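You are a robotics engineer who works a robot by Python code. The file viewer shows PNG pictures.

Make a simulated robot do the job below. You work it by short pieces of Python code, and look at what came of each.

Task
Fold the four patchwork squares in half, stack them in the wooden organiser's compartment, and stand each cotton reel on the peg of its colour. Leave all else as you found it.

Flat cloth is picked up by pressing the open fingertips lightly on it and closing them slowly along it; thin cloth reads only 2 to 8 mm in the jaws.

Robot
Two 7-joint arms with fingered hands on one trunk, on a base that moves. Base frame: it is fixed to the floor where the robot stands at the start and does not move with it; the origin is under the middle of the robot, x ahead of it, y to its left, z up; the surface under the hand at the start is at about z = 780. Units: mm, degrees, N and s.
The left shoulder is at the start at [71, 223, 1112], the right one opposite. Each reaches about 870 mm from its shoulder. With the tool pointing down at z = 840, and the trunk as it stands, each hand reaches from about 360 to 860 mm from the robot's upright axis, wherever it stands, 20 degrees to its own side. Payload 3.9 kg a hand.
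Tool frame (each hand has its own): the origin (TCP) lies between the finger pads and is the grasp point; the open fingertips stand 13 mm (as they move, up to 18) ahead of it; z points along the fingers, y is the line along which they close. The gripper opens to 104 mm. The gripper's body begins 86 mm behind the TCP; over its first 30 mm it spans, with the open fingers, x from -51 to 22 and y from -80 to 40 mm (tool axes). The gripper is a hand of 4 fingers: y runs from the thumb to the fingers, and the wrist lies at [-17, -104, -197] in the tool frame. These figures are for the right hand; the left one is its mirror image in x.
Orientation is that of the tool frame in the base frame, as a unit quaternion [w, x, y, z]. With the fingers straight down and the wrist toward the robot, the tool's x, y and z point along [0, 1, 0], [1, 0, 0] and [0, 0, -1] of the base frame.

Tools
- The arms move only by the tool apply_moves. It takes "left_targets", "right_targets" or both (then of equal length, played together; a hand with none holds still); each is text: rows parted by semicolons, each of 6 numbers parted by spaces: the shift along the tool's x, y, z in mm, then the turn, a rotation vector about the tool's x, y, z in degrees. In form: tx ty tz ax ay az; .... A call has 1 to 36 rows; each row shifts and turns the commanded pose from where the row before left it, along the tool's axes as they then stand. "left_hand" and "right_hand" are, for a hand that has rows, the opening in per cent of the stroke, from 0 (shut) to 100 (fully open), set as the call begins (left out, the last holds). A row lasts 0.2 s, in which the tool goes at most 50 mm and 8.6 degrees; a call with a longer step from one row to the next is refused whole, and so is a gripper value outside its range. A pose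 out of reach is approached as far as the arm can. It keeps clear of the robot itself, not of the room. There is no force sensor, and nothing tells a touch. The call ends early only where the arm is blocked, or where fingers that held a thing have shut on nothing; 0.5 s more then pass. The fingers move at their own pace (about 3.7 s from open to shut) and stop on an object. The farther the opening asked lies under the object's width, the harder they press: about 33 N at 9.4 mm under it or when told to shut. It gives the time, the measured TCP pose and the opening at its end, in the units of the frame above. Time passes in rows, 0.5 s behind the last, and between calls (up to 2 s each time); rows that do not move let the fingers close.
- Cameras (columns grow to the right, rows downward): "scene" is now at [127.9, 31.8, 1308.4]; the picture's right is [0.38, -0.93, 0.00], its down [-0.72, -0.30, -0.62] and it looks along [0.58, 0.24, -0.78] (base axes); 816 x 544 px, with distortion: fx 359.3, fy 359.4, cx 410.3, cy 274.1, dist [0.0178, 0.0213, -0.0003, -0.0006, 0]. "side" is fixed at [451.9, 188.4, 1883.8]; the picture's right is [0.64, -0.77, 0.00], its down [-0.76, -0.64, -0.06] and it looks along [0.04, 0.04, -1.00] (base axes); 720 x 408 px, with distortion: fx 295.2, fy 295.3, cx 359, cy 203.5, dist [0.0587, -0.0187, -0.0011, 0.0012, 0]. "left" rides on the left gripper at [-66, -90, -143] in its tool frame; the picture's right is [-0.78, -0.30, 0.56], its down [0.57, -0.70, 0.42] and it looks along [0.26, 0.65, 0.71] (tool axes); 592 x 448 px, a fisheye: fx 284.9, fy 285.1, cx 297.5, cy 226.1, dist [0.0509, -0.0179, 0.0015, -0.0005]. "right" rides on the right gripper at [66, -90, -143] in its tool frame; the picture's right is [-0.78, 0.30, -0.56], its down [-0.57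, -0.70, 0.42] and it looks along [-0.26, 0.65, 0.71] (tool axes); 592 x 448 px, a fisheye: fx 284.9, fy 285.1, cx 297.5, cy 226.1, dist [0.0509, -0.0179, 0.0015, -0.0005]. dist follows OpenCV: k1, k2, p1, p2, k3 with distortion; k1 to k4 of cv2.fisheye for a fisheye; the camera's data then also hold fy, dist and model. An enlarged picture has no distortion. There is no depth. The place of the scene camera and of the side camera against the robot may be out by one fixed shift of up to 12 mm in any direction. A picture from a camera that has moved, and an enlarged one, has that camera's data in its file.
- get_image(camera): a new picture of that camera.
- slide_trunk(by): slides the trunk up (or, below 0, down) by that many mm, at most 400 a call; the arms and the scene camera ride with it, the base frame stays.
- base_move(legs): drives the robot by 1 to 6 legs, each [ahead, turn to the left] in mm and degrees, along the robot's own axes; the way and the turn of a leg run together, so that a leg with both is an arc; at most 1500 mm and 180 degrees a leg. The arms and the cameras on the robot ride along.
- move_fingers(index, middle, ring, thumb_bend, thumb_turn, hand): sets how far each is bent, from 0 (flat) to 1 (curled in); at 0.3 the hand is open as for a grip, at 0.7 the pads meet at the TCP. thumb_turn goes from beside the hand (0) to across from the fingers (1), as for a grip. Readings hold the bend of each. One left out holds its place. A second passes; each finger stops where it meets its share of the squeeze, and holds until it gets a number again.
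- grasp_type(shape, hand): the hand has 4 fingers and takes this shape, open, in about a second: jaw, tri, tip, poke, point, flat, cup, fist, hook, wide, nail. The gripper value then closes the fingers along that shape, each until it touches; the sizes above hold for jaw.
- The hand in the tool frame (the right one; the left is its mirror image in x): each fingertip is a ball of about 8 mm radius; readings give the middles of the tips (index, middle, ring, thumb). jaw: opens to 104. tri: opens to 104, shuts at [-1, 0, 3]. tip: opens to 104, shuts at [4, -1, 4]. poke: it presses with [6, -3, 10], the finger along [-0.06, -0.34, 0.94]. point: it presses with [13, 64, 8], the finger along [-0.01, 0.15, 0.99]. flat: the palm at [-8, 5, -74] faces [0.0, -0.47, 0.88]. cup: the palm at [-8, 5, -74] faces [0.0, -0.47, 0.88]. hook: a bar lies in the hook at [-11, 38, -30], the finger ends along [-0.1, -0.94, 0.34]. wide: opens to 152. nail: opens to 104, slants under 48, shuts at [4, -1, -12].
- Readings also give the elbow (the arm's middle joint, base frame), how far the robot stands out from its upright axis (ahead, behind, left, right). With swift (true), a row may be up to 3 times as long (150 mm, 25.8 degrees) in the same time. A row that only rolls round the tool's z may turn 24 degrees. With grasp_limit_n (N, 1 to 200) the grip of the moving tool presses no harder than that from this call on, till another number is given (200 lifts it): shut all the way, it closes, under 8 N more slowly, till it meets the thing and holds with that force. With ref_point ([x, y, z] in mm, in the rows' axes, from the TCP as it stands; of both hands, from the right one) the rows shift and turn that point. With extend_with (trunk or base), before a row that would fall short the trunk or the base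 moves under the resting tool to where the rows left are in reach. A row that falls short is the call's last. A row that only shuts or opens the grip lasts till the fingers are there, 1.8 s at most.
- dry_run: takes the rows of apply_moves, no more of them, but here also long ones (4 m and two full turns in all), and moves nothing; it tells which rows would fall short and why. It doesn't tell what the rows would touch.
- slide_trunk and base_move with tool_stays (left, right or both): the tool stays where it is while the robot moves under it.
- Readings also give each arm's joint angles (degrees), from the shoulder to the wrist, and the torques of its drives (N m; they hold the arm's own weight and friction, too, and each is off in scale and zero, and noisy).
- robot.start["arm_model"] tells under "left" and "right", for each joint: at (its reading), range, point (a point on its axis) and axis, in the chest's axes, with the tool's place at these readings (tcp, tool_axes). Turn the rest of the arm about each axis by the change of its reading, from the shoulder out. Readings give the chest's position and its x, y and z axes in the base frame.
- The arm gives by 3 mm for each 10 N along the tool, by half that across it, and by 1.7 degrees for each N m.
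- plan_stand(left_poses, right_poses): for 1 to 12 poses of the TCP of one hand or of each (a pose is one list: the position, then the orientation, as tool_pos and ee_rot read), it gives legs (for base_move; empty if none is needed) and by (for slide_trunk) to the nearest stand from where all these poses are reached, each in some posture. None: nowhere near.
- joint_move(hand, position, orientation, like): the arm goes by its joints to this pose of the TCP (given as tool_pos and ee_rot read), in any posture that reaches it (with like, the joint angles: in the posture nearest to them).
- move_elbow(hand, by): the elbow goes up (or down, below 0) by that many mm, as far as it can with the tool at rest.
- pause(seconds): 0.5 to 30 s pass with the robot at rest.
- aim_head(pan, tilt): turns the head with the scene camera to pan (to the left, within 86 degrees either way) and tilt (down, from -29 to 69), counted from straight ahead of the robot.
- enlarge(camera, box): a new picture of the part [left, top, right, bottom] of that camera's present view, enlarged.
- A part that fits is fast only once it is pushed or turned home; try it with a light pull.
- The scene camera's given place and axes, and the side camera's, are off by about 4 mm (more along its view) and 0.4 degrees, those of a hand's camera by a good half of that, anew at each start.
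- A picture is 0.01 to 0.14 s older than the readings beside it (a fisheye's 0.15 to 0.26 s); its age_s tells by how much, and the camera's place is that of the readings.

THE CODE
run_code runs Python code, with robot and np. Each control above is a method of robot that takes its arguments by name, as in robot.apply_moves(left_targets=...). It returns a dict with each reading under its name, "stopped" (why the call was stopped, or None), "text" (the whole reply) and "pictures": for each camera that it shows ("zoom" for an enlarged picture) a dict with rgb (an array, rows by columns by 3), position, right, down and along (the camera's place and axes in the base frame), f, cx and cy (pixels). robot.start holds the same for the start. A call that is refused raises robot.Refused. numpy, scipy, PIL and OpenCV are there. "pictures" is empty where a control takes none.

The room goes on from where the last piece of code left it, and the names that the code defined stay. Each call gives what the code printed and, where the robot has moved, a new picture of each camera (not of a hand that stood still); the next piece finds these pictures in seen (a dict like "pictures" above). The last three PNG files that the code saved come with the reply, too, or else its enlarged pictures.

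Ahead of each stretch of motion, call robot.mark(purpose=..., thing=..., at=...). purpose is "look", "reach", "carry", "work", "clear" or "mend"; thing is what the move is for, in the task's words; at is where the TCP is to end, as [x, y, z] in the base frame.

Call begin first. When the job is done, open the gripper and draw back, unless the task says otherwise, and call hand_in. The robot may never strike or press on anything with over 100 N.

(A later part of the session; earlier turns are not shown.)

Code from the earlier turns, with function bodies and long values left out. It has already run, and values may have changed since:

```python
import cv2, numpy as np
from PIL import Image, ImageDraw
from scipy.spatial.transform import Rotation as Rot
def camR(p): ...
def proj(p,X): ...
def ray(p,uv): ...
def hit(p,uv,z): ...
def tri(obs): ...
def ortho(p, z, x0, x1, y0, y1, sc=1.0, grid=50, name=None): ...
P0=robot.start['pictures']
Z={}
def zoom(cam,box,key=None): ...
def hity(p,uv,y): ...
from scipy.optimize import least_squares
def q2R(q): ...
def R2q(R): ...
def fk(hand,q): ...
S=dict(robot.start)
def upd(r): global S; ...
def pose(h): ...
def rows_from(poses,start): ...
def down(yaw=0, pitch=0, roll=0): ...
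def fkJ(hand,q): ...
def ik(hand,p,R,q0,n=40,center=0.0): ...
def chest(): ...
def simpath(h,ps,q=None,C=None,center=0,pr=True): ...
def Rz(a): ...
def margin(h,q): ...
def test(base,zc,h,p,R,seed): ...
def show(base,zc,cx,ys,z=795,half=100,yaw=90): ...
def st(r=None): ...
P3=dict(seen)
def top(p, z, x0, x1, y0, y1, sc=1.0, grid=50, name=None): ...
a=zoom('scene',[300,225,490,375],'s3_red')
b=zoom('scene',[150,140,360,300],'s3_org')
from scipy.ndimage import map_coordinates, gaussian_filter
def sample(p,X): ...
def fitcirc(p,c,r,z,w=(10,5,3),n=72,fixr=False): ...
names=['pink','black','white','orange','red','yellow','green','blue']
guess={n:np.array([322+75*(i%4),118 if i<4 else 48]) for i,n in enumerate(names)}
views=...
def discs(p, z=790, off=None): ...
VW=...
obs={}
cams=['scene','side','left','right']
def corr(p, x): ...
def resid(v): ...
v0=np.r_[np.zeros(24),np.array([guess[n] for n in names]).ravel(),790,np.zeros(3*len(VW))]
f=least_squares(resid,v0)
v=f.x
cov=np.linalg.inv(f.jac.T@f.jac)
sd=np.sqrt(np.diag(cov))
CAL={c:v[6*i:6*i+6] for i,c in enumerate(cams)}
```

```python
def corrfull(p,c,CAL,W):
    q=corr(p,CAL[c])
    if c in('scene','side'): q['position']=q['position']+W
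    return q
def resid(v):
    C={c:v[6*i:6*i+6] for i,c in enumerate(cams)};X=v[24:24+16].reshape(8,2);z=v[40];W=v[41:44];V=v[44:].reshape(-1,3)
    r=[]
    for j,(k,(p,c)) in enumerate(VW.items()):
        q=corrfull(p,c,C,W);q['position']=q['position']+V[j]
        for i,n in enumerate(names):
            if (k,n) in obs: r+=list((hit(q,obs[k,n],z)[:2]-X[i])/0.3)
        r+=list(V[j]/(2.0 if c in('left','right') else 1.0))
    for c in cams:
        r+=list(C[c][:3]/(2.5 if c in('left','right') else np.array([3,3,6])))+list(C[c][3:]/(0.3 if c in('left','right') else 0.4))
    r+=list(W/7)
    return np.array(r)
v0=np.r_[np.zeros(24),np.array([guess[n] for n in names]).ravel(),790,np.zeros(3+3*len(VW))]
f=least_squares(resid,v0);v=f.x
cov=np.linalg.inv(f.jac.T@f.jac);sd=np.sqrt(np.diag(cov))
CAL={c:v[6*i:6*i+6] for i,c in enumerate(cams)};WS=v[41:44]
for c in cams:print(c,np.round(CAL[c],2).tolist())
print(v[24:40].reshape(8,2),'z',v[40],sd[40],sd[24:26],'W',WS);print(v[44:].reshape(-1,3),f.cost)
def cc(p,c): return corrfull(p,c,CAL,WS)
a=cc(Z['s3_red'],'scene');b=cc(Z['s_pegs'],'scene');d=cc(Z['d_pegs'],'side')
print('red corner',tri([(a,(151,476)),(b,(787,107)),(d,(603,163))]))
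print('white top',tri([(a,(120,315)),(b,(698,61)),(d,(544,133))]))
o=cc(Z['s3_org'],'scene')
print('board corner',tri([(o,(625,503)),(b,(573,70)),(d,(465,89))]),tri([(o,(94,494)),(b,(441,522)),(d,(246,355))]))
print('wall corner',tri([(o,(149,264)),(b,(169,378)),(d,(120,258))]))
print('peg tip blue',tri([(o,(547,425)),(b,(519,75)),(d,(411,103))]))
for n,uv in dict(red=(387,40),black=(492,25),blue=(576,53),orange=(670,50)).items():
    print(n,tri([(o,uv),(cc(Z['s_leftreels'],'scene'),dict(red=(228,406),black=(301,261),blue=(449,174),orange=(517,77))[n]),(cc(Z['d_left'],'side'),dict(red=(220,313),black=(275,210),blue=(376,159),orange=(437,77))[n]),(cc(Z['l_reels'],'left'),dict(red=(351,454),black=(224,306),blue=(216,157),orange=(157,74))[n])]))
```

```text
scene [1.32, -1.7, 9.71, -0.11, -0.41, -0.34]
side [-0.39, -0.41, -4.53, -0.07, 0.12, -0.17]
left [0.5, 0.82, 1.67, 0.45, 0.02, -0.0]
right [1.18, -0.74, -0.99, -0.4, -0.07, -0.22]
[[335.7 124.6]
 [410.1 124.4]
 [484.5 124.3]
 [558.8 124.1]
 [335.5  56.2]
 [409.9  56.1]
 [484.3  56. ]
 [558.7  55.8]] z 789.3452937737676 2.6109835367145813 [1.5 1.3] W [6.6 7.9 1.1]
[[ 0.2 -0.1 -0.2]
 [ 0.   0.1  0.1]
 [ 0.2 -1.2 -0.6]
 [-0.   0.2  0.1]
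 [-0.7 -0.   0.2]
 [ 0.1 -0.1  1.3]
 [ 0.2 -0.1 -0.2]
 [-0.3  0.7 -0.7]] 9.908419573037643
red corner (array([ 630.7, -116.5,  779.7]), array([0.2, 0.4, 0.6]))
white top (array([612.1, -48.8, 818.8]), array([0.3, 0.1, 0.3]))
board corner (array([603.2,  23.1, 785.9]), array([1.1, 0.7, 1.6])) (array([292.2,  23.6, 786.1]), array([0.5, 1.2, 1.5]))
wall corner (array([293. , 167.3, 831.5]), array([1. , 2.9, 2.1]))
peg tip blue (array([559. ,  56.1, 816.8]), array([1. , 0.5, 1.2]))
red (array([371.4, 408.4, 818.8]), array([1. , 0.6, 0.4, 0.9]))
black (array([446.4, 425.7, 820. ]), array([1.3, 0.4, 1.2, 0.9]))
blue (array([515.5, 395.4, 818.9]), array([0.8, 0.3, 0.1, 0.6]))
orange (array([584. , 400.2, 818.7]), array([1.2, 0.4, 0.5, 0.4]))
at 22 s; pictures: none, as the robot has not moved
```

```python
from scipy.interpolate import CubicSpline, PchipInterpolator
from scipy.spatial.transform import Slerp
CMD={}
def sync(*hs):
    for h in hs or('left','right'): CMD[h]=pose(h)
def path(start,wps,N=400):
    P=np.array([start[0]]+[w[0] for w in wps],float);Rs=Rot.from_matrix([start[1]]+[w[1] for w in wps])
    u=np.linspace(0,len(wps),N*len(wps)+1)
    seg=np.maximum(np.linalg.norm(np.diff(P,axis=0),axis=1),1e-3);s=np.r_[0,np.cumsum(seg)]
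    ss=np.interp(u,np.arange(len(P)),s)
    pos=PchipInterpolator(s,P)(ss) if len(P)>2 else P[0]+np.outer(u,P[1]-P[0])
    return pos,Slerp(np.arange(len(P)),Rs)(u)
def plan(W,v=40,vend=None,acc=14,w=6.5,vstart=None):
    # W: hand -> list of (pos,R) with equal counts; returns hand -> list of poses, one a row
    pa={h:path(CMD[h],W[h]) for h in W}
    ds=None
    for h,(pos,Rs) in pa.items():
        d=np.maximum(np.linalg.norm(np.diff(pos,axis=0),axis=1),np.degrees((Rs[:-1].inv()*Rs[1:]).magnitude())*v/w)
        ds=d if ds is None else np.maximum(ds,d)
    s=np.r_[0,np.cumsum(ds+1e-9)];L=s[-1];sm=(s[1:]+s[:-1])/2
    ve=min(v,6) if vend is None else vend;vs=min(v,8) if vstart is None else vstart
    vv=np.minimum(v,np.minimum(np.sqrt(vs**2+2*acc*sm),np.sqrt(ve**2+2*acc*(L-sm))))
    t=np.r_[0,np.cumsum(np.diff(s)/vv)];n=max(1,int(np.ceil(t[-1])))
    idx=np.clip(np.searchsorted(t,np.linspace(0,t[-1],n+1)[1:]),0,len(t)-1)
    return {h:[(pa[h][0][i],pa[h][1][int(i)].as_matrix()) for i in idx] for h in pa}
def play(PP,grip=None,dry=False,quiet=False,**kw):
    n=len(next(iter(PP.values())));r=None
    for a in range(0,n,36):
        args={h+'_targets':rows_from(PP[h][a:a+36],CMD[h] if (a==0 or not dry) else PP[h][a-1]) for h in PP}
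        if dry:
            print('rows',n,robot.dry_run(**args)['text']);return
        if grip is not None and a==0:
            for h in PP:
                g=grip.get(h) if isinstance(grip,dict) else grip
                if g is not None: args[h+'_hand']=g
        r=robot.apply_moves(**args,**kw);upd(r)
        for h in PP: CMD[h]=PP[h][min(a+36,n)-1]
        if r['stopped']:
            print('STOPPED',r['stopped']);sync(*PP);break
    if not quiet:
        st()
        for h in PP: print('  err',h,pose(h)[0]-CMD[h][0],'tips',S[h+'_fingertips'])
    return r
def go(W,grip=None,dry=False,quiet=False,v=40,vend=None,acc=14,vstart=None,w=6.5,**kw):
    return play(plan(W,v,vend,acc,w,vstart),grip,dry,quiet,**kw)
def tips(h):
    p,R=pose(h);return p+np.array(S[h+'_fingertips'])@R.T
sync()
a=cc(Z['s3_red'],'scene')
print('red',[hit(a,uv,780)[:2] for uv in[(151,476),(280,464),(480,467),(660,486),(658,290),(635,82),(455,71),(219,79),(193,265)]])
i1=top(cc(P3['scene'],'scene'),780,600,1200,-160,460,1.5,name='o1.png')
W={'left':[([678,-86,830],down(75))],'right':[([840,-86,830],down(105))]}
PP=plan(W)
for h in PP: print(h);simpath(h,PP[h][1::3]+PP[h][-1:])
play(PP,dry=True)
```

```text
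red [array([ 630.7, -116.8]), array([ 693.5, -109.6]), array([ 792.5, -109.6]), array([ 880.8, -118. ]), array([887.8,  -7.1]), array([884.3, 137.5]), array([775.5, 144.3]), array([633.1, 135.6]), array([635.1,   4.5])]
left
[ 389.  -112.1 1051.2] q [   3.7   26.2   29.   144.    41.3 -115.     6.3] e 1.2 elb [ 415.7 -400.8  951.9] wr [ 370.5 -216.5 1247.3]
[ 476.3 -104.2  984.4] q [  12.4  -20.2   17.4  144.    -8.9 -113.8  -30. ] e 0.0 elb [ 650.1 -358.2  939.8] wr [ 450.8 -207.9 1180.5]
[564.3 -96.3 917. ] q [-11.6 -21.9  -8.9 140.8 -12.8 -94.6 -22. ] e 0.0 elb [ 669.4 -460.1  935.2] wr [ 530.9 -197.3 1113.4]
[650.8 -88.5 850.8] q [-23.8 -23.  -24.2 130.  -18.9 -77.6 -17.8] e 0.0 elb [ 685.4 -509.3  949.7] wr [ 609.8 -186.2 1047.4]
[678. -86. 830.] q [-25.4 -22.9 -27.1 125.6 -20.3 -73.  -16. ] e 0.0 elb [ 686.9 -516.2  952.1] wr [ 634.7 -182.6 1026.6]
right
[ 840.8   -4.8 1062.3] q [  59.4   55.1  -38.1  118.4 -125.7   96.1 -119.8] e 0.0 elb [1180.1 -192.  1163.6] wr [ 861.4 -107.4 1259.4]
[840.6 -29.3 992.2] q [  50.9   57.1  -42.3  124.5 -131.9   88.6 -118.7] e 0.0 elb [1196.8 -215.5 1135.3] wr [ 868.1 -130.6 1189.1]
[840.3 -54.1 921.4] q [  43.2   58.2  -48.2  127.7 -140.4   80.5 -118.1] e 0.0 elb [1208.1 -239.3 1110.2] wr [ 874.8 -153.6 1118.1]
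[840.1 -78.4 851.9] q [  36.6   58.   -54.9  127.5 -150.1   72.3 -117.8] e 0.0 elb [1213.3 -261.1 1086.7] wr [ 881.3 -175.7 1048.4]
[840. -86. 830.] q [  34.7   57.7  -57.   126.8 -153.3   69.7 -117.8] e 0.0 elb [1213.7 -267.6 1079.3] wr [ 883.3 -182.6 1026.5]
rows 13 left hand would fall short: row 3, 4, 5, 6 (row 3: joint 4, 6 at its end (1 is at the shoulder); short by 35.0 mm and 1.0 degrees; another posture of the arm reaches the last pose; with extend_with the robot looks for a place from which the rows are in reach)
left fingertips at the last pose, as now bent (base frame): [[705.0, -32.0, 827.0], [683.0, -25.0, 826.0], [660.0, -19.0, 830.0], [663.0, -144.0, 829.0]]
right fingertips at the last pose, as now bent (base frame): [[813.0, -33.0, 827.0], [835.0, -26.0, 826.0], [858.0, -19.0, 830.0], [855.0, -144.0, 830.0]]
at 22 s; pictures: scene, side, o1.png
```

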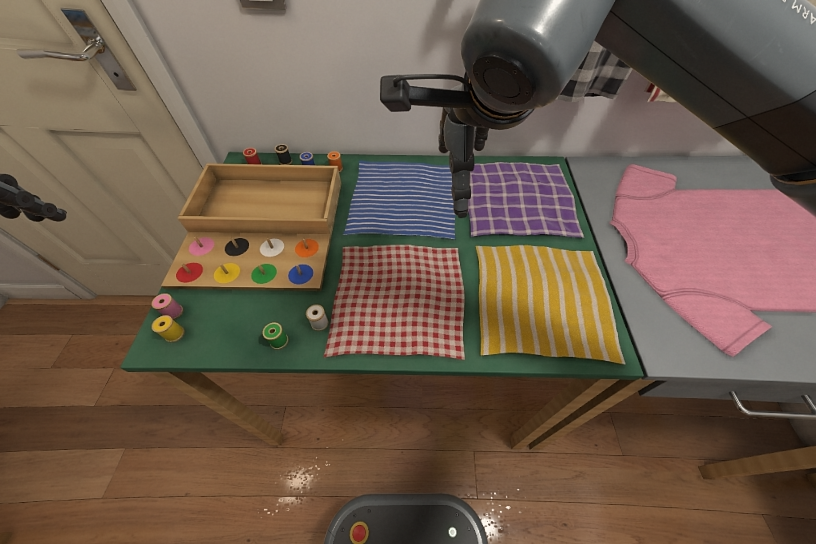

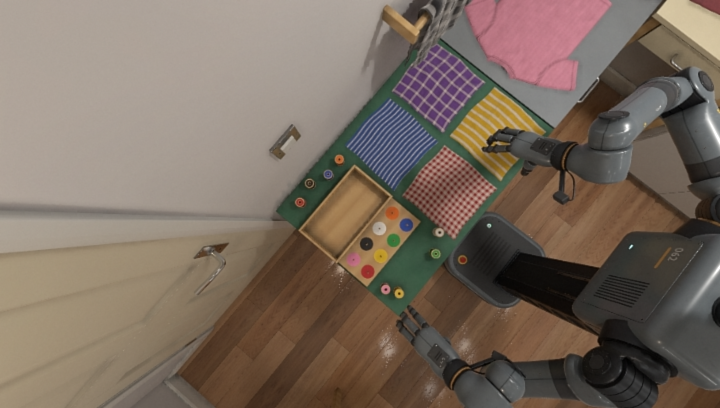

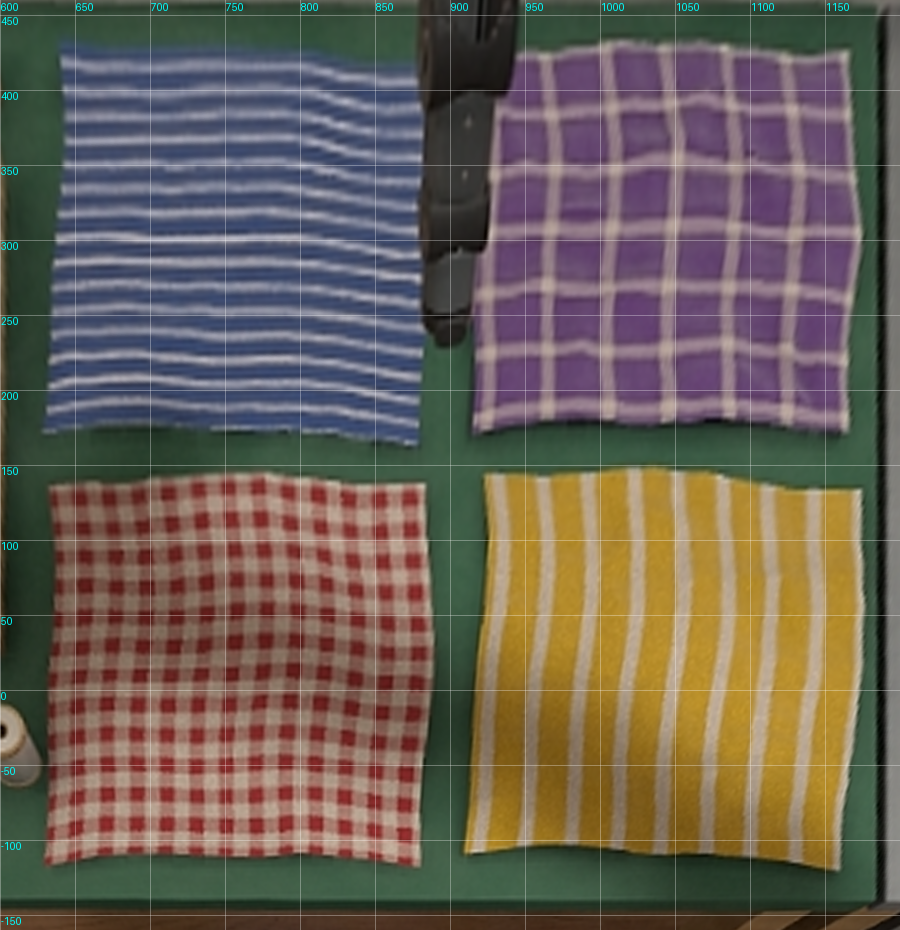

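```python
for via in ([480,-70,930],[500,-40,950],[500,-20,960],[450,-80,900]):
    W={'left':[(via,down(78)),([678,-86,835],down(75))],'right':[([840,-40,950],down(100)),([840,-86,835],down(105))]}
    PP=plan(W);print(via);play(PP,dry=True)
    simpath('left',PP['left'][2::4]+PP['left'][-1:])
```

```text
[480, -70, 930]
rows 13 every row is in reach
left fingertips at the last pose, as now bent (base frame): [[705.0, -33.0, 832.0], [683.0, -26.0, 831.0], [660.0, -19.0, 835.0], [663.0, -144.0, 834.0]]
right fingertips at the last pose, as now bent (base frame): [[813.0, -32.0, 832.0], [835.0, -26.0, 831.0], [858.0, -19.0, 835.0], [856.0, -144.0, 834.0]]
[ 398.4  -89.9 1012.8] q [  -3.7   30.5   23.   141.2   42.6 -102.5    6.9] e 0.0 elb [ 399.5 -439.   958.4] wr [ 374.7 -194.1 1208.9]
[507.8 -70.1 910.5] q [-10.7  25.2  -3.  139.1  24.7 -86.    6.7] e 0.0 elb [ 435.8 -474.1  940.2] wr [ 468.8 -168.5 1107.1]
[643.1 -79.7 845.2] q [-11.4  18.7 -30.1 132.4  -0.  -77.6  17.7] e 0.0 elb [ 479.6 -480.8  924.9] wr [ 600.5 -176.6 1041.8]
[678. -86. 835.] q [-11.   16.3 -35.8 130.   -5.6 -76.8  20.6] e 0.0 elb [ 493.5 -479.9  921.3] wr [ 634.7 -182.6 1031.6]
[500, -40, 950]
rows 13 every row is in reach
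left fingertips at the last pose, as now bent (base frame): [[705.0, -33.0, 832.0], [683.0, -26.0, 831.0], [660.0, -19.0, 835.0], [663.0, -144.0, 834.0]]
right fingertips at the last pose, as now bent (base frame): [[813.0, -32.0, 832.0], [835.0, -26.0, 831.0], [858.0, -19.0, 835.0], [856.0, -144.0, 834.0]]
[ 406.6  -73.  1027.8] q [   0.6   33.2   20.8  139.5   42.9 -103.8   10.3] e 0.0 elb [ 389.1 -416.5  966.8] wr [ 383.3 -177.3 1223.9]
[522.3 -40.5 933.5] q [ -2.5  29.   -5.5 136.3  26.5 -88.8  12.5] e 0.0 elb [ 418.5 -430.4  947.4] wr [ 483.4 -139.  1130.1]
[648.1 -70.5 851.9] q [ -7.3  22.7 -31.6 132.    2.2 -78.5  22.5] e 0.0 elb [ 459.8 -459.9  929.2] wr [ 605.6 -167.5 1048.5]
[678. -86. 835.] q [ -8.9  21.  -37.4 130.4  -3.9 -76.5  25.1] e 0.0 elb [ 470.7 -470.   926.3] wr [ 634.7 -182.6 1031.6]
[500, -20, 960]
rows 14 every row is in reach
left fingertips at the last pose, as now bent (base frame): [[705.0, -32.0, 833.0], [683.0, -25.0, 831.0], [660.0, -19.0, 835.0], [663.0, -144.0, 834.0]]
right fingertips at the last pose, as now bent (base frame): [[813.0, -32.0, 833.0], [835.0, -25.0, 832.0], [858.0, -19.0, 835.0], [855.0, -144.0, 835.0]]
[ 401.7  -66.7 1037.8] q [   2.7   34.6   21.3  138.1   43.9 -104.7   11.1] e 0.0 elb [ 383.2 -405.9  972.5] wr [ 379.3 -171.3 1233.9]
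[510.  -20.2 952.4] q [  2.5  31.1  -3.2 133.3  30.5 -90.7  12.9] e 0.0 elb [ 408.6 -403.9  955.6] wr [ 471.5 -118.8 1149.1]
[627.3 -51.5 868.9] q [ -3.8  25.  -27.3 132.    8.  -80.5  21.9] e 0.0 elb [ 446.9 -440.   933.7] wr [ 585.3 -148.7 1065.5]
[678. -86. 835.] q [ -8.3  22.4 -37.9 130.6  -3.4 -76.3  26.5] e 0.0 elb [ 464.2 -466.9  928.2] wr [ 634.7 -182.6 1031.6]
[450, -80, 900]
rows 14 every row is in reach
left fingertips at the last pose, as now bent (base frame): [[705.0, -32.0, 832.0], [683.0, -25.0, 831.0], [660.0, -19.0, 835.0], [663.0, -144.0, 834.0]]
right fingertips at the last pose, as now bent (base frame): [[813.0, -32.0, 832.0], [835.0, -25.0, 831.0], [858.0, -19.0, 835.0], [855.0, -144.0, 834.0]]
[ 378.5  -98.5 1004.1] q [  -5.8   29.2   26.2  140.3   43.3 -101.4    3.5] e 0.0 elb [ 404.  -450.5  955.6] wr [ 356.1 -203.  1200.2]
[467.2 -80.  889.1] q [-14.7  22.1   3.9 136.7  28.2 -83.3  -1.9] e 0.0 elb [ 448.1 -495.3  938. ] wr [ 428.5 -178.5 1085.7]
[607.4 -82.5 840.6] q [-15.6  15.  -22.9 133.4   2.9 -76.6   9. ] e 0.0 elb [ 495.6 -501.2  924.2] wr [ 565.4 -179.7 1037.2]
[678. -86. 835.] q [-13.3  10.4 -34.  129.4  -7.9 -77.   14.9] e 0.0 elb [ 522.9 -490.6  917.7] wr [ 634.7 -182.6 1031.6]
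at 22 s; pictures: scene, side
```

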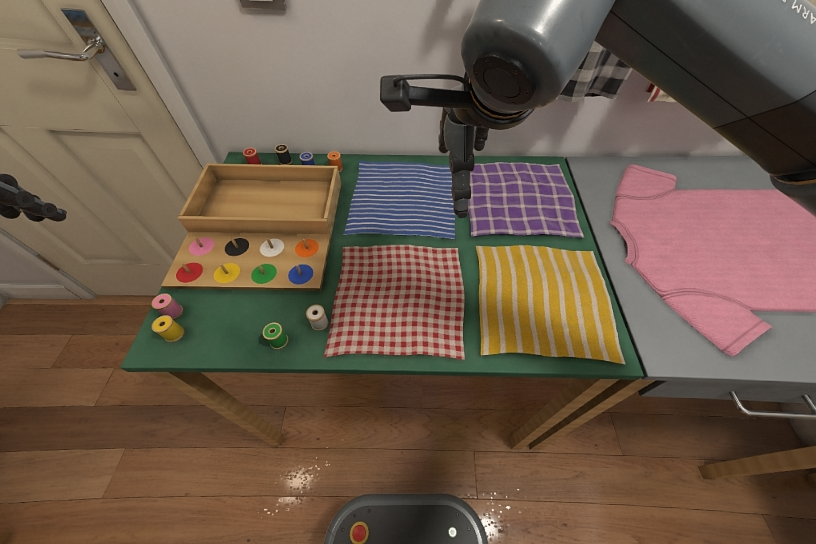

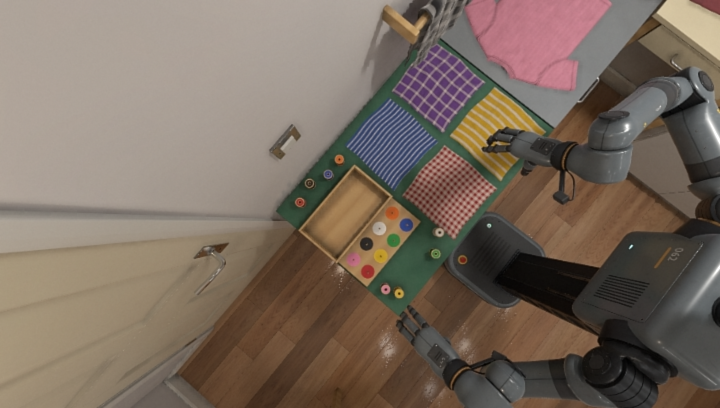

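```python
robot.mark(purpose='reach',thing='red patchwork square, near edge',at=[840,-84,793])
W={'left':[([500,-40,955],down(78)),([680,-84,845],down(75))],'right':[([840,-40,960],down(100)),([838,-84,845],down(105))]}
r=go(W,grip=38)
print(S['left_bend'],S['right_bend'],tips('left'),tips('right'))
```

```text
t 25.0 stopped None base [783.4, -506.1, 91.6] chest [781.9, -507.6, 1202.3]
  left [680.8, -84.9, 844.9] z [-0.01, 0.0, -1.0] yaw 74.9 w 39.0 elb [448.0, -452.0, 932.9] q [-5.3, 25.8, -39.6, 131.9, -1.8, -78.1, 30.3]
  right [838.4, -84.3, 845.4] z [-0.0, -0.0, -1.0] yaw 105.1 w 39.0 elb [1214.0, -262.9, 1084.9] q [36.2, 58.0, -55.8, 127.7, -150.7, 71.4, -118.3]
  err left [ 0.8 -0.9 -0.1] tips [[-9.6, 27.0, 3.8], [11.2, 27.8, 4.3], [31.6, 28.7, 0.1], [0.4, -29.2, 3.1]]
  err right [ 0.4 -0.3  0.4] tips [[9.2, 27.6, 4.9], [-11.6, 27.4, 3.8], [-31.3, 27.7, 1.1], [-0.3, -27.7, 3.4]]
[0.55, 0.55, 0.54, 0.55, 1.0] [0.55, 0.55, 0.55, 0.55, 1.0] [[ 697.1  -61.3  841. ]
 [ 677.2  -55.1  840.6]
 [ 657.7  -49.   845. ]
 [ 672.8 -113.   841.8]] [[ 822.3  -60.1  840.4]
 [ 842.5  -54.8  841.5]
 [ 861.4  -49.4  844.1]
 [ 845.9 -111.   842.1]]
at 25 s; pictures: scene, right, left, side
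```

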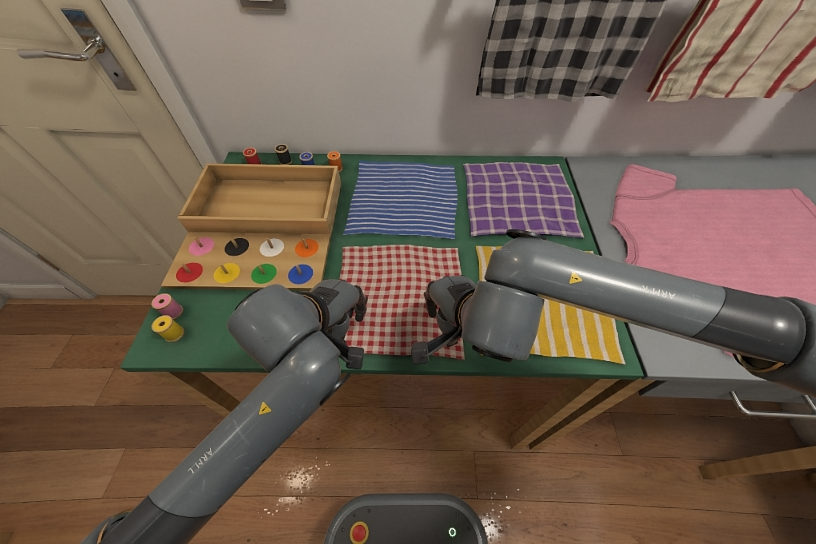

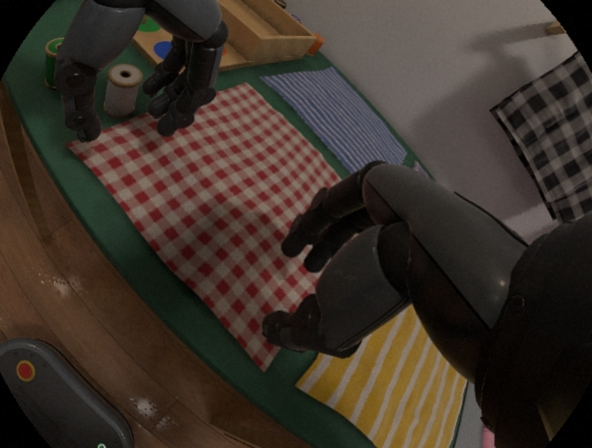

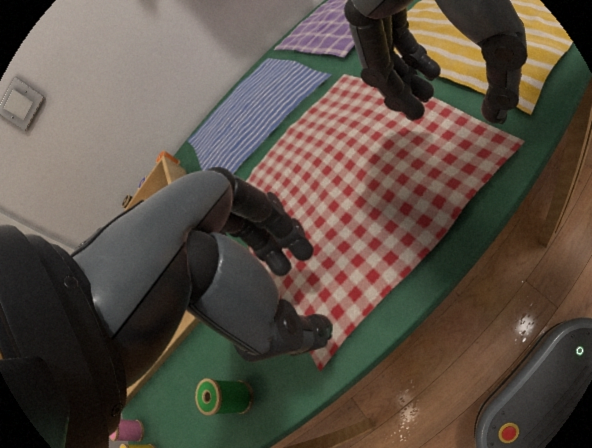

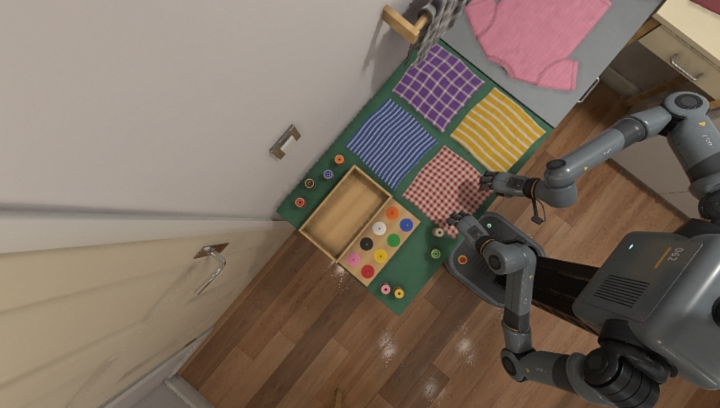

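```python
P4=dict(seen)
def overlay(p,pts,name=None,col=(0,255,0),rad=3):
    im=Image.fromarray(p['rgb']);d=ImageDraw.Draw(im)
    for u,v in proj(p,pts): d.ellipse([u-rad,v-rad,u+rad,v+rad],outline=col)
    if name:im.save(name)
    return im
def cat(ims,name,vertical=False):
    if vertical:
        im=Image.new('RGB',(max(i.width for i in ims),sum(i.height for i in ims)));y=0
        for i in ims:im.paste(i,(0,y));y+=i.height
    else:
        im=Image.new('RGB',(sum(i.width for i in ims),max(i.height for i in ims)));x=0
        for i in ims:im.paste(i,(x,0));x+=i.width
    im.save(name)
L=cc(P4['left'],'left');Rr=cc(P4['right'],'right')
print(tri([(L,(321,368)),(Rr,(69,146)),(cc(Z['s3_red'],'scene'),(151,476))]),tri([(L,(523,142)),(Rr,(265,371)),(cc(Z['s3_red'],'scene'),(660,486))]))
cat([top(L,780,580,920,-150,170,1.8),top(Rr,780,580,920,-150,170,1.8)],'o1.png')
zl=zoom('left',[215,215,375,385]);zr=zoom('right',[220,200,400,390])
T=np.r_[tips('left'),tips('right')]
cat([overlay(cc(zl,'left'),T),overlay(cc(zr,'right'),T)],'o2.png')
```

```text
(array([ 628.7, -112.7,  774. ]), array([2.1, 0.5, 1.6])) (array([ 882.1, -115. ,  776. ]), array([1.2, 0.8, 1.4]))
at 25 s; pictures: o1.png, o2.png
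```

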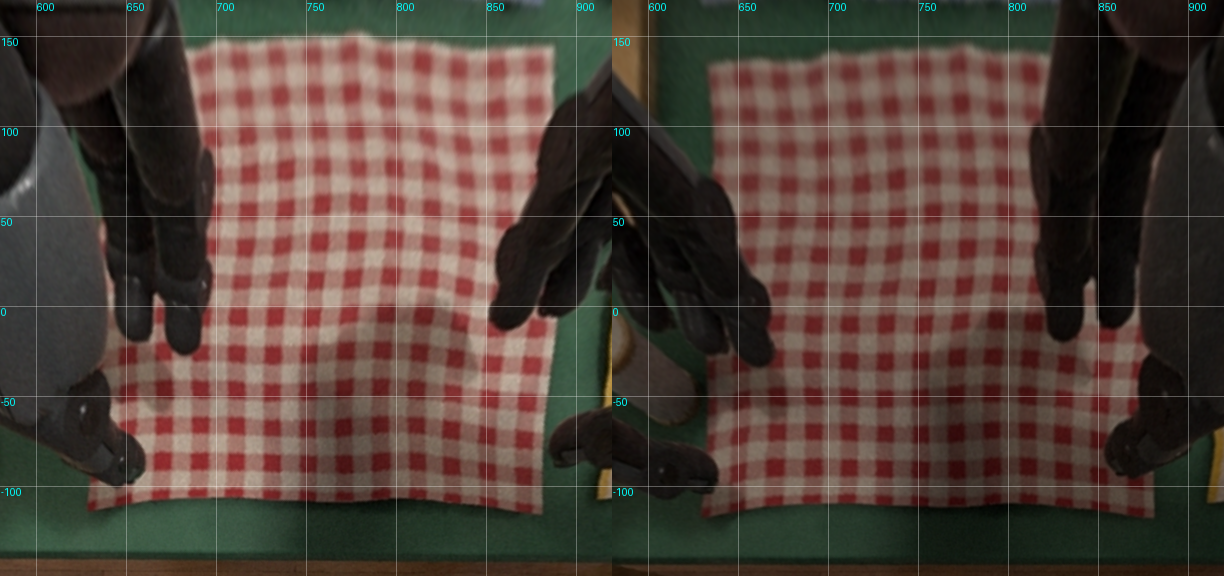

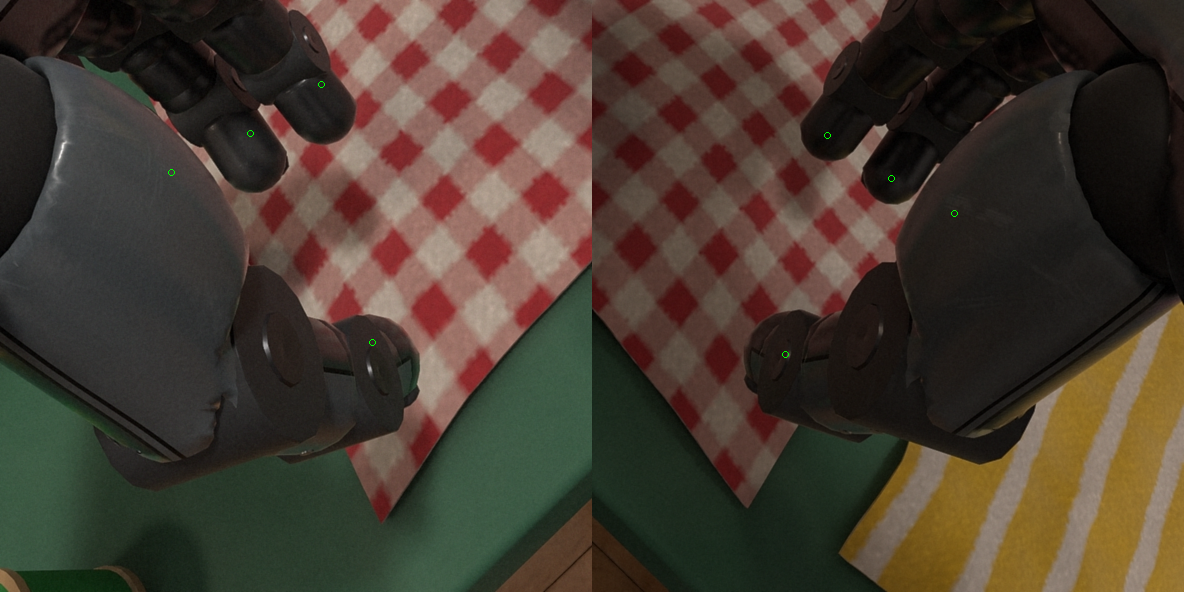

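```python
def err(h): return pose(h)[0]-CMD[h][0]
def brief():
    for h in('left','right'): print(h,'cmd',CMD[h][0],'err',err(h),'w',S[h+'_width'],'bend',S[h+'_bend'],'tq',S[h+'_joint torques'],'tipz',[t[2] for t in S[h+'_fingertips']])
brief()
W={'left':[([681,-79,794],down(75))],'right':[([838,-79,794],down(105))]}
r=go(W,v=20,vend=3,acc=6,quiet=True);brief()
```

```text
left cmd [680. -84. 845.] err [ 0.8 -0.9 -0.1] w 39.0 bend [0.55, 0.55, 0.54, 0.55, 1.0] tq [5.54, 0.75, 3.18, 8.35, -1.05, 0.67, -0.07] tipz [3.8, 4.3, 0.1, 3.1]
right cmd [838. -84. 845.] err [ 0.4 -0.3  0.4] w 39.0 bend [0.55, 0.55, 0.55, 0.55, 1.0] tq [10.76, 4.29, 7.22, 3.78, 0.29, -0.38, 0.1] tipz [4.9, 3.8, 1.1, 3.4]
left cmd [681. -79. 794.] err [0.9 0.3 4.1] w 39.7 bend [0.56, 0.56, 0.54, 0.54, 1.0] tq [3.74, 1.43, 1.92, 4.65, -0.4, -0.05, -0.13] tipz [3.7, 3.5, 0.1, 3.6]
right cmd [838. -79. 794.] err [-0.3 -1.4  1.1] w 39.0 bend [0.55, 0.55, 0.55, 0.55, 1.0] tq [11.42, 4.02, 6.79, 4.56, 0.14, -0.37, 0.08] tipz [4.9, 3.8, 1.1, 3.4]
at 27 s; pictures: scene, right, left, side
```

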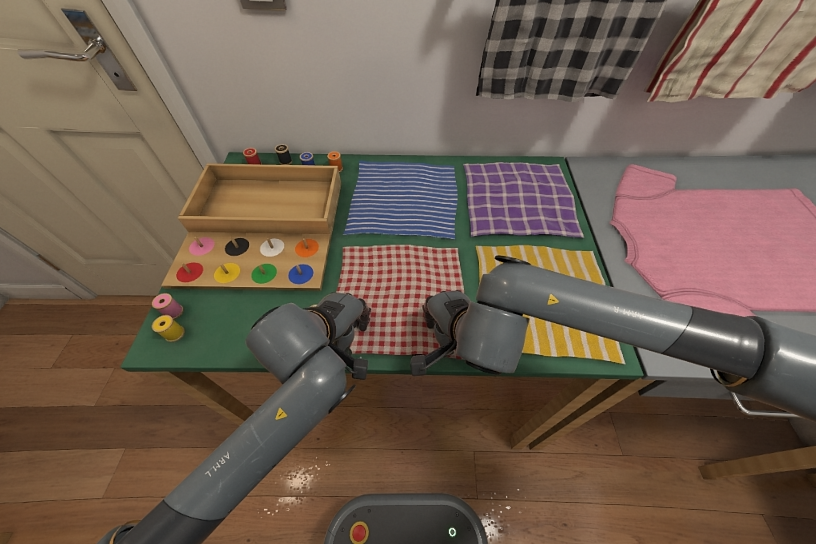

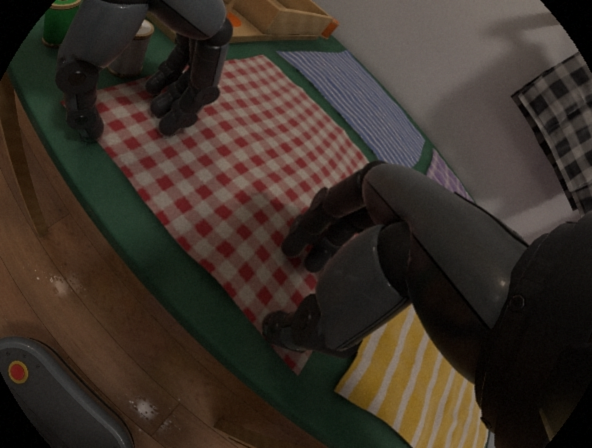

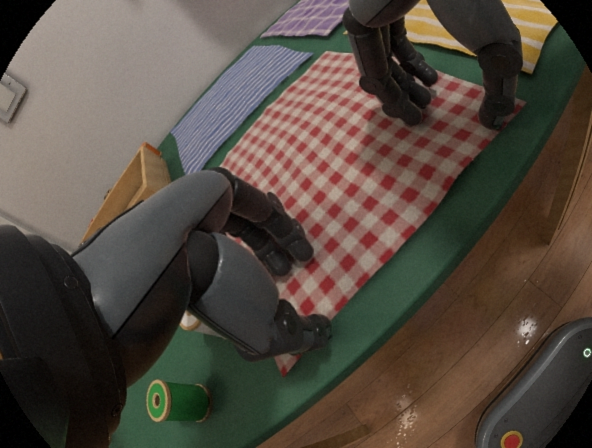

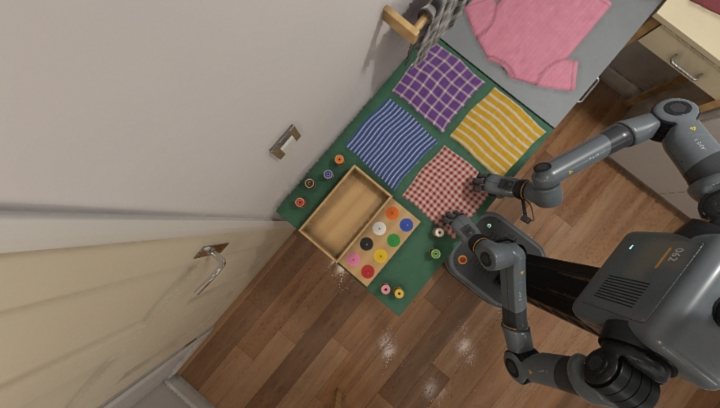

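```python
W={'left':[([681,-79,795],down(75))],'right':[([838,-79,790],down(105))]}
r=go(W,v=3,vend=3,acc=6,quiet=True);brief()
zl=zoom('left',[215,215,375,385]);zr=zoom('right',[220,200,400,390])
zl2=zoom('left',[340,0,540,150]);zr2=zoom('right',[40,0,240,160])
cat([Image.fromarray(z['rgb']) for z in(zl,zr)],'o1.png');cat([Image.fromarray(z['rgb']) for z in(zl2,zr2)],'o2.png')
```

```text
left cmd [681. -79. 795.] err [ 0.7 -0.4  3.2] w 40.3 bend [0.56, 0.54, 0.54, 0.54, 1.0] tq [3.94, 0.75, 1.7, 6.06, -0.43, 0.34, -0.07] tipz [4.5, 4.6, 0.1, 3.6]
right cmd [838. -79. 790.] err [-0.2 -0.1  1.3] w 39.0 bend [0.55, 0.55, 0.55, 0.55, 1.0] tq [11.05, 3.21, 6.18, 4.17, 0.18, -0.39, -0.02] tipz [4.9, 3.8, 1.1, 3.4]
at 28 s; pictures: scene, right, side, o1.png, o2.png
```

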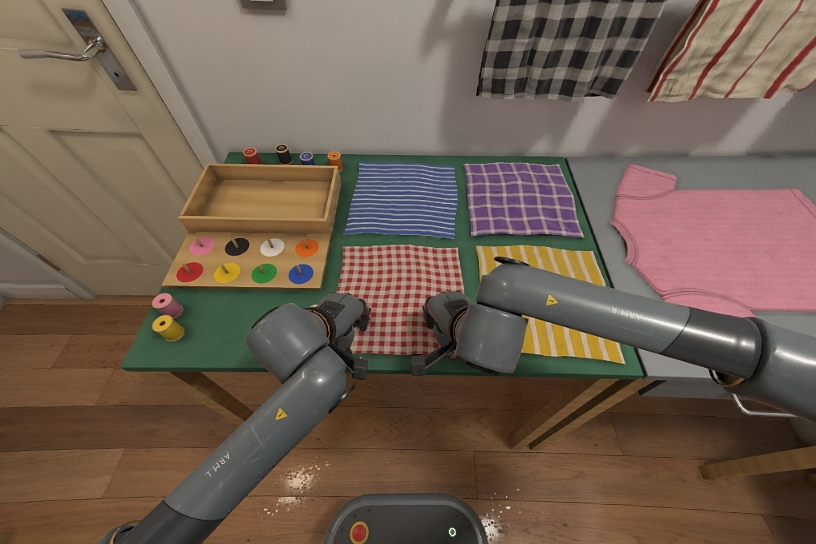

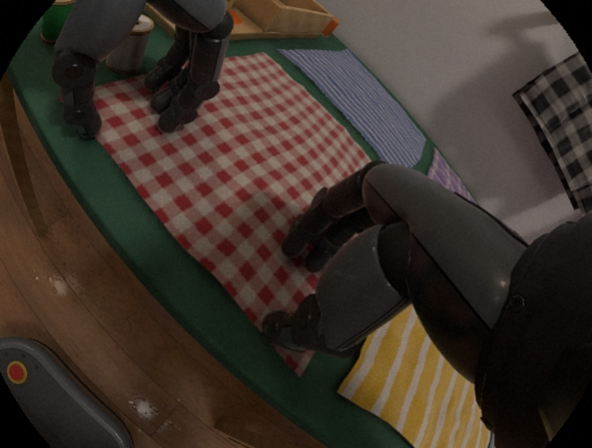

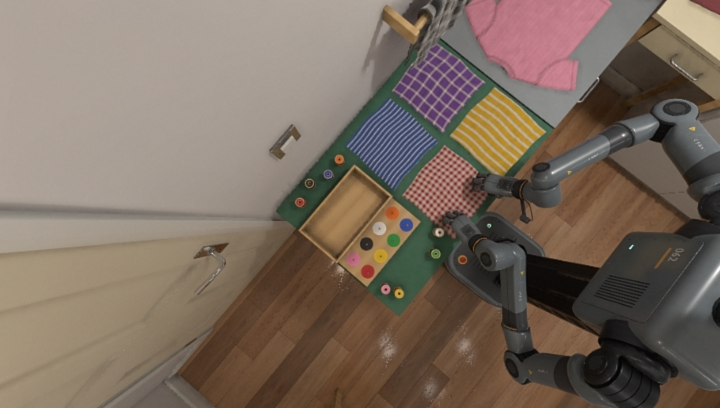

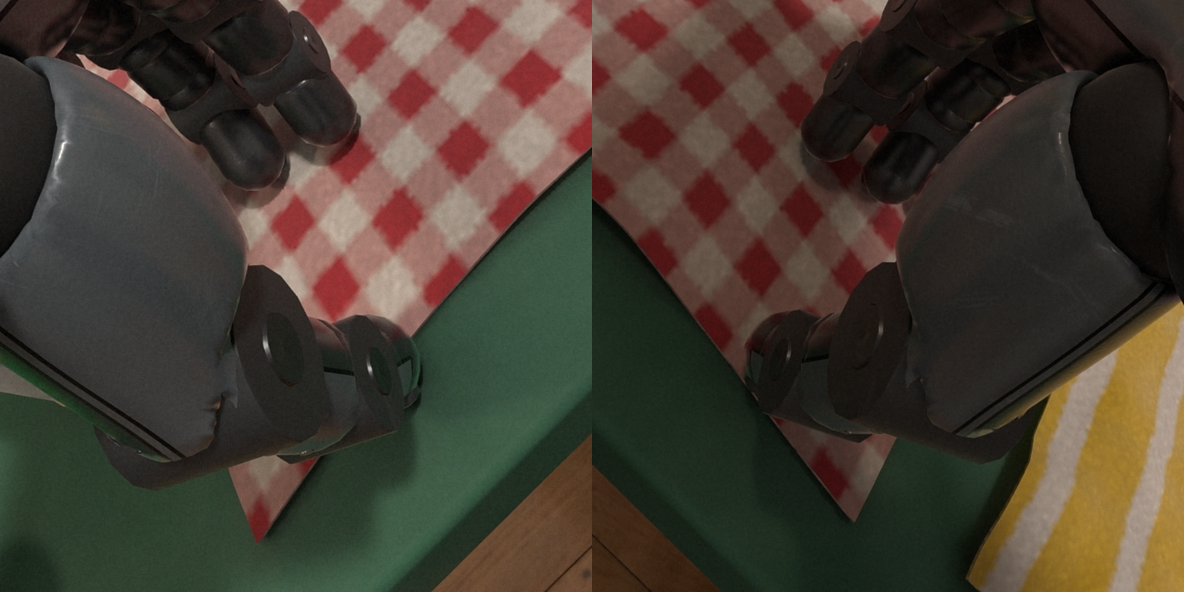

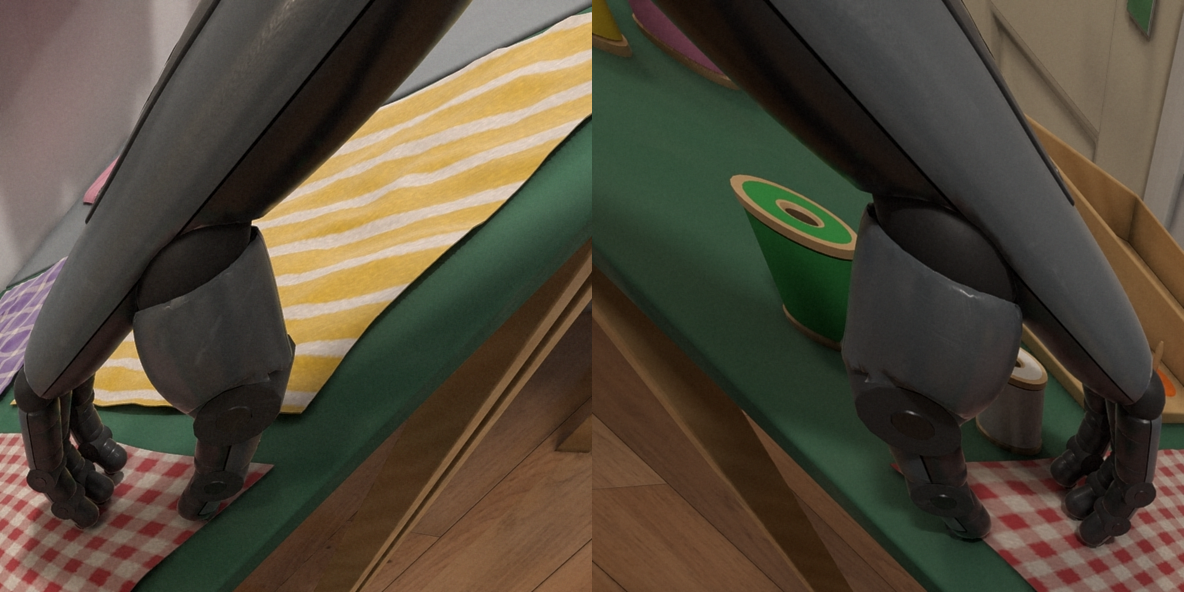

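```python
r=go({'right':[([838,-79,787],down(105))]},v=3,vend=3,acc=6,quiet=True);brief()
print(pose('right')[0],np.degrees(Rot.from_matrix(CMD['right'][1].T@pose('right')[1]).as_rotvec()),np.degrees(Rot.from_matrix(CMD['left'][1].T@pose('left')[1]).as_rotvec()))
```

```text
left cmd [681. -79. 795.] err [ 0.7 -0.6  3.7] w 39.7 bend [0.55, 0.54, 0.54, 0.55, 1.0] tq [3.78, 0.63, 1.14, 5.57, -0.28, 0.2, 0.0] tipz [3.7, 4.1, 0.1, 3.6]
right cmd [838. -79. 787.] err [-0.6  0.   3.1] w 39.4 bend [0.55, 0.55, 0.55, 0.54, 1.0] tq [9.4, 3.9, 4.12, 3.89, 0.44, -0.26, -0.01] tipz [4.9, 3.8, 1.1, 3.4]
[837.4 -79.  790.1] [ 0.1  0.  -0.1] [-0.6 -0.   0.2]
at 29 s; pictures: scene, side
```

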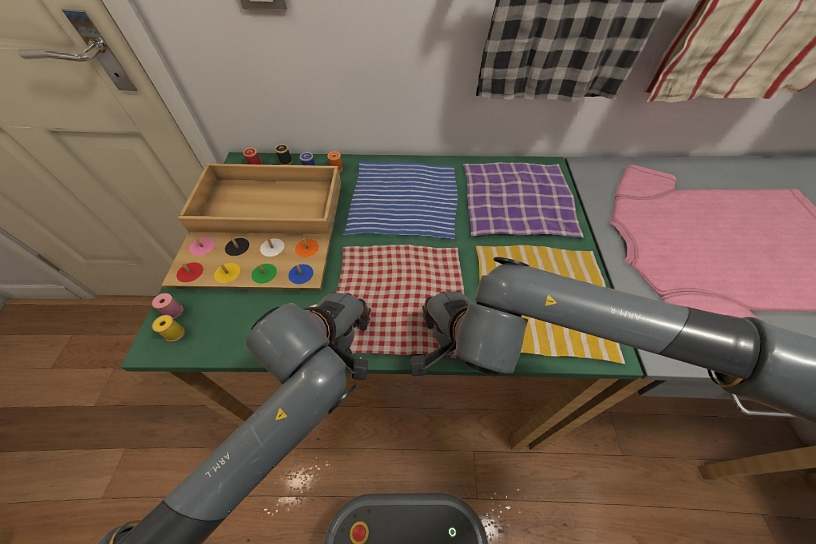

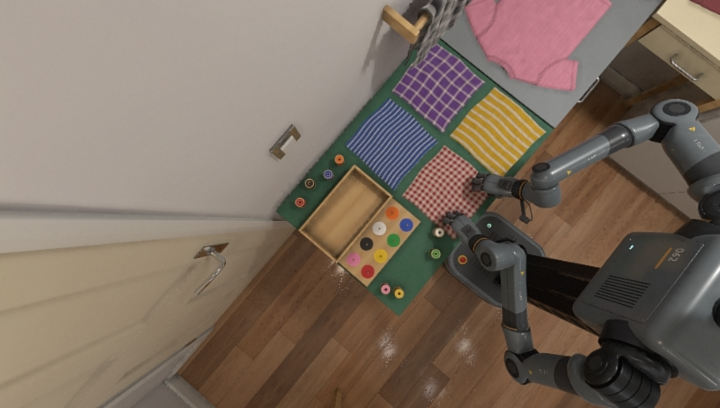

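```python
def hold(hs,n,grip,**kw):
    return play({h:[CMD[h]]*n for h in hs},grip=grip,quiet=True,**kw)
def handzoom(name='o1.png'):
    zl=zoom('left',[200,190,400,400]);zr=zoom('right',[195,190,395,400])
    cat([Image.fromarray(z['rgb']) for z in(zl,zr)],name);return zl,zr
def crosszoom(name='o2.png'):
    zs=[]
    for c,o in(('left','right'),('right','left')):
        g=robot.get_image(camera=c)['pictures'][c];u,v=proj(g,pose(o)[0])[0]
        u=np.clip(u,70,592-70);v=np.clip(v,70,448-70)
        zs.append(zoom(c,[u-70,v-70,u+70,v+70]))
    cat([Image.fromarray(z['rgb']) for z in zs],name);return zs
BOTH=('left','right')
robot.mark(purpose='work',thing='red patchwork square, pinch and fold in half',at=[838,85,810])
r=hold(BOTH,8,0);print(r['stopped']);brief();handzoom();crosszoom()
```

```text
STOPPED stopped in row 1 (right hand): the held thing left the tool; the commanded pose is now the measured one
stopped in row 1 (right hand): the held thing left the tool; the commanded pose is now the measured one
left cmd [682.5 -78.7 798.5] err [0. 0. 0.] w 4.8 bend [0.62, 0.66, 0.71, 0.7, 1.0] tq [4.13, 0.31, 1.99, 6.24, -0.68, 0.05, -0.06] tipz [3.9, 3.5, 0.1, 2.8]
right cmd [837.9 -78.9 791. ] err [0. 0. 0.] w 0.0 bend [0.71, 0.71, 0.72, 0.7, 1.0] tq [10.73, 4.01, 6.41, 3.45, -0.12, -0.23, 0.01] tipz [3.3, 4.3, -0.8, 3.8]
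at 32 s; pictures: scene, right, left, side, o1.png, o2.png
```

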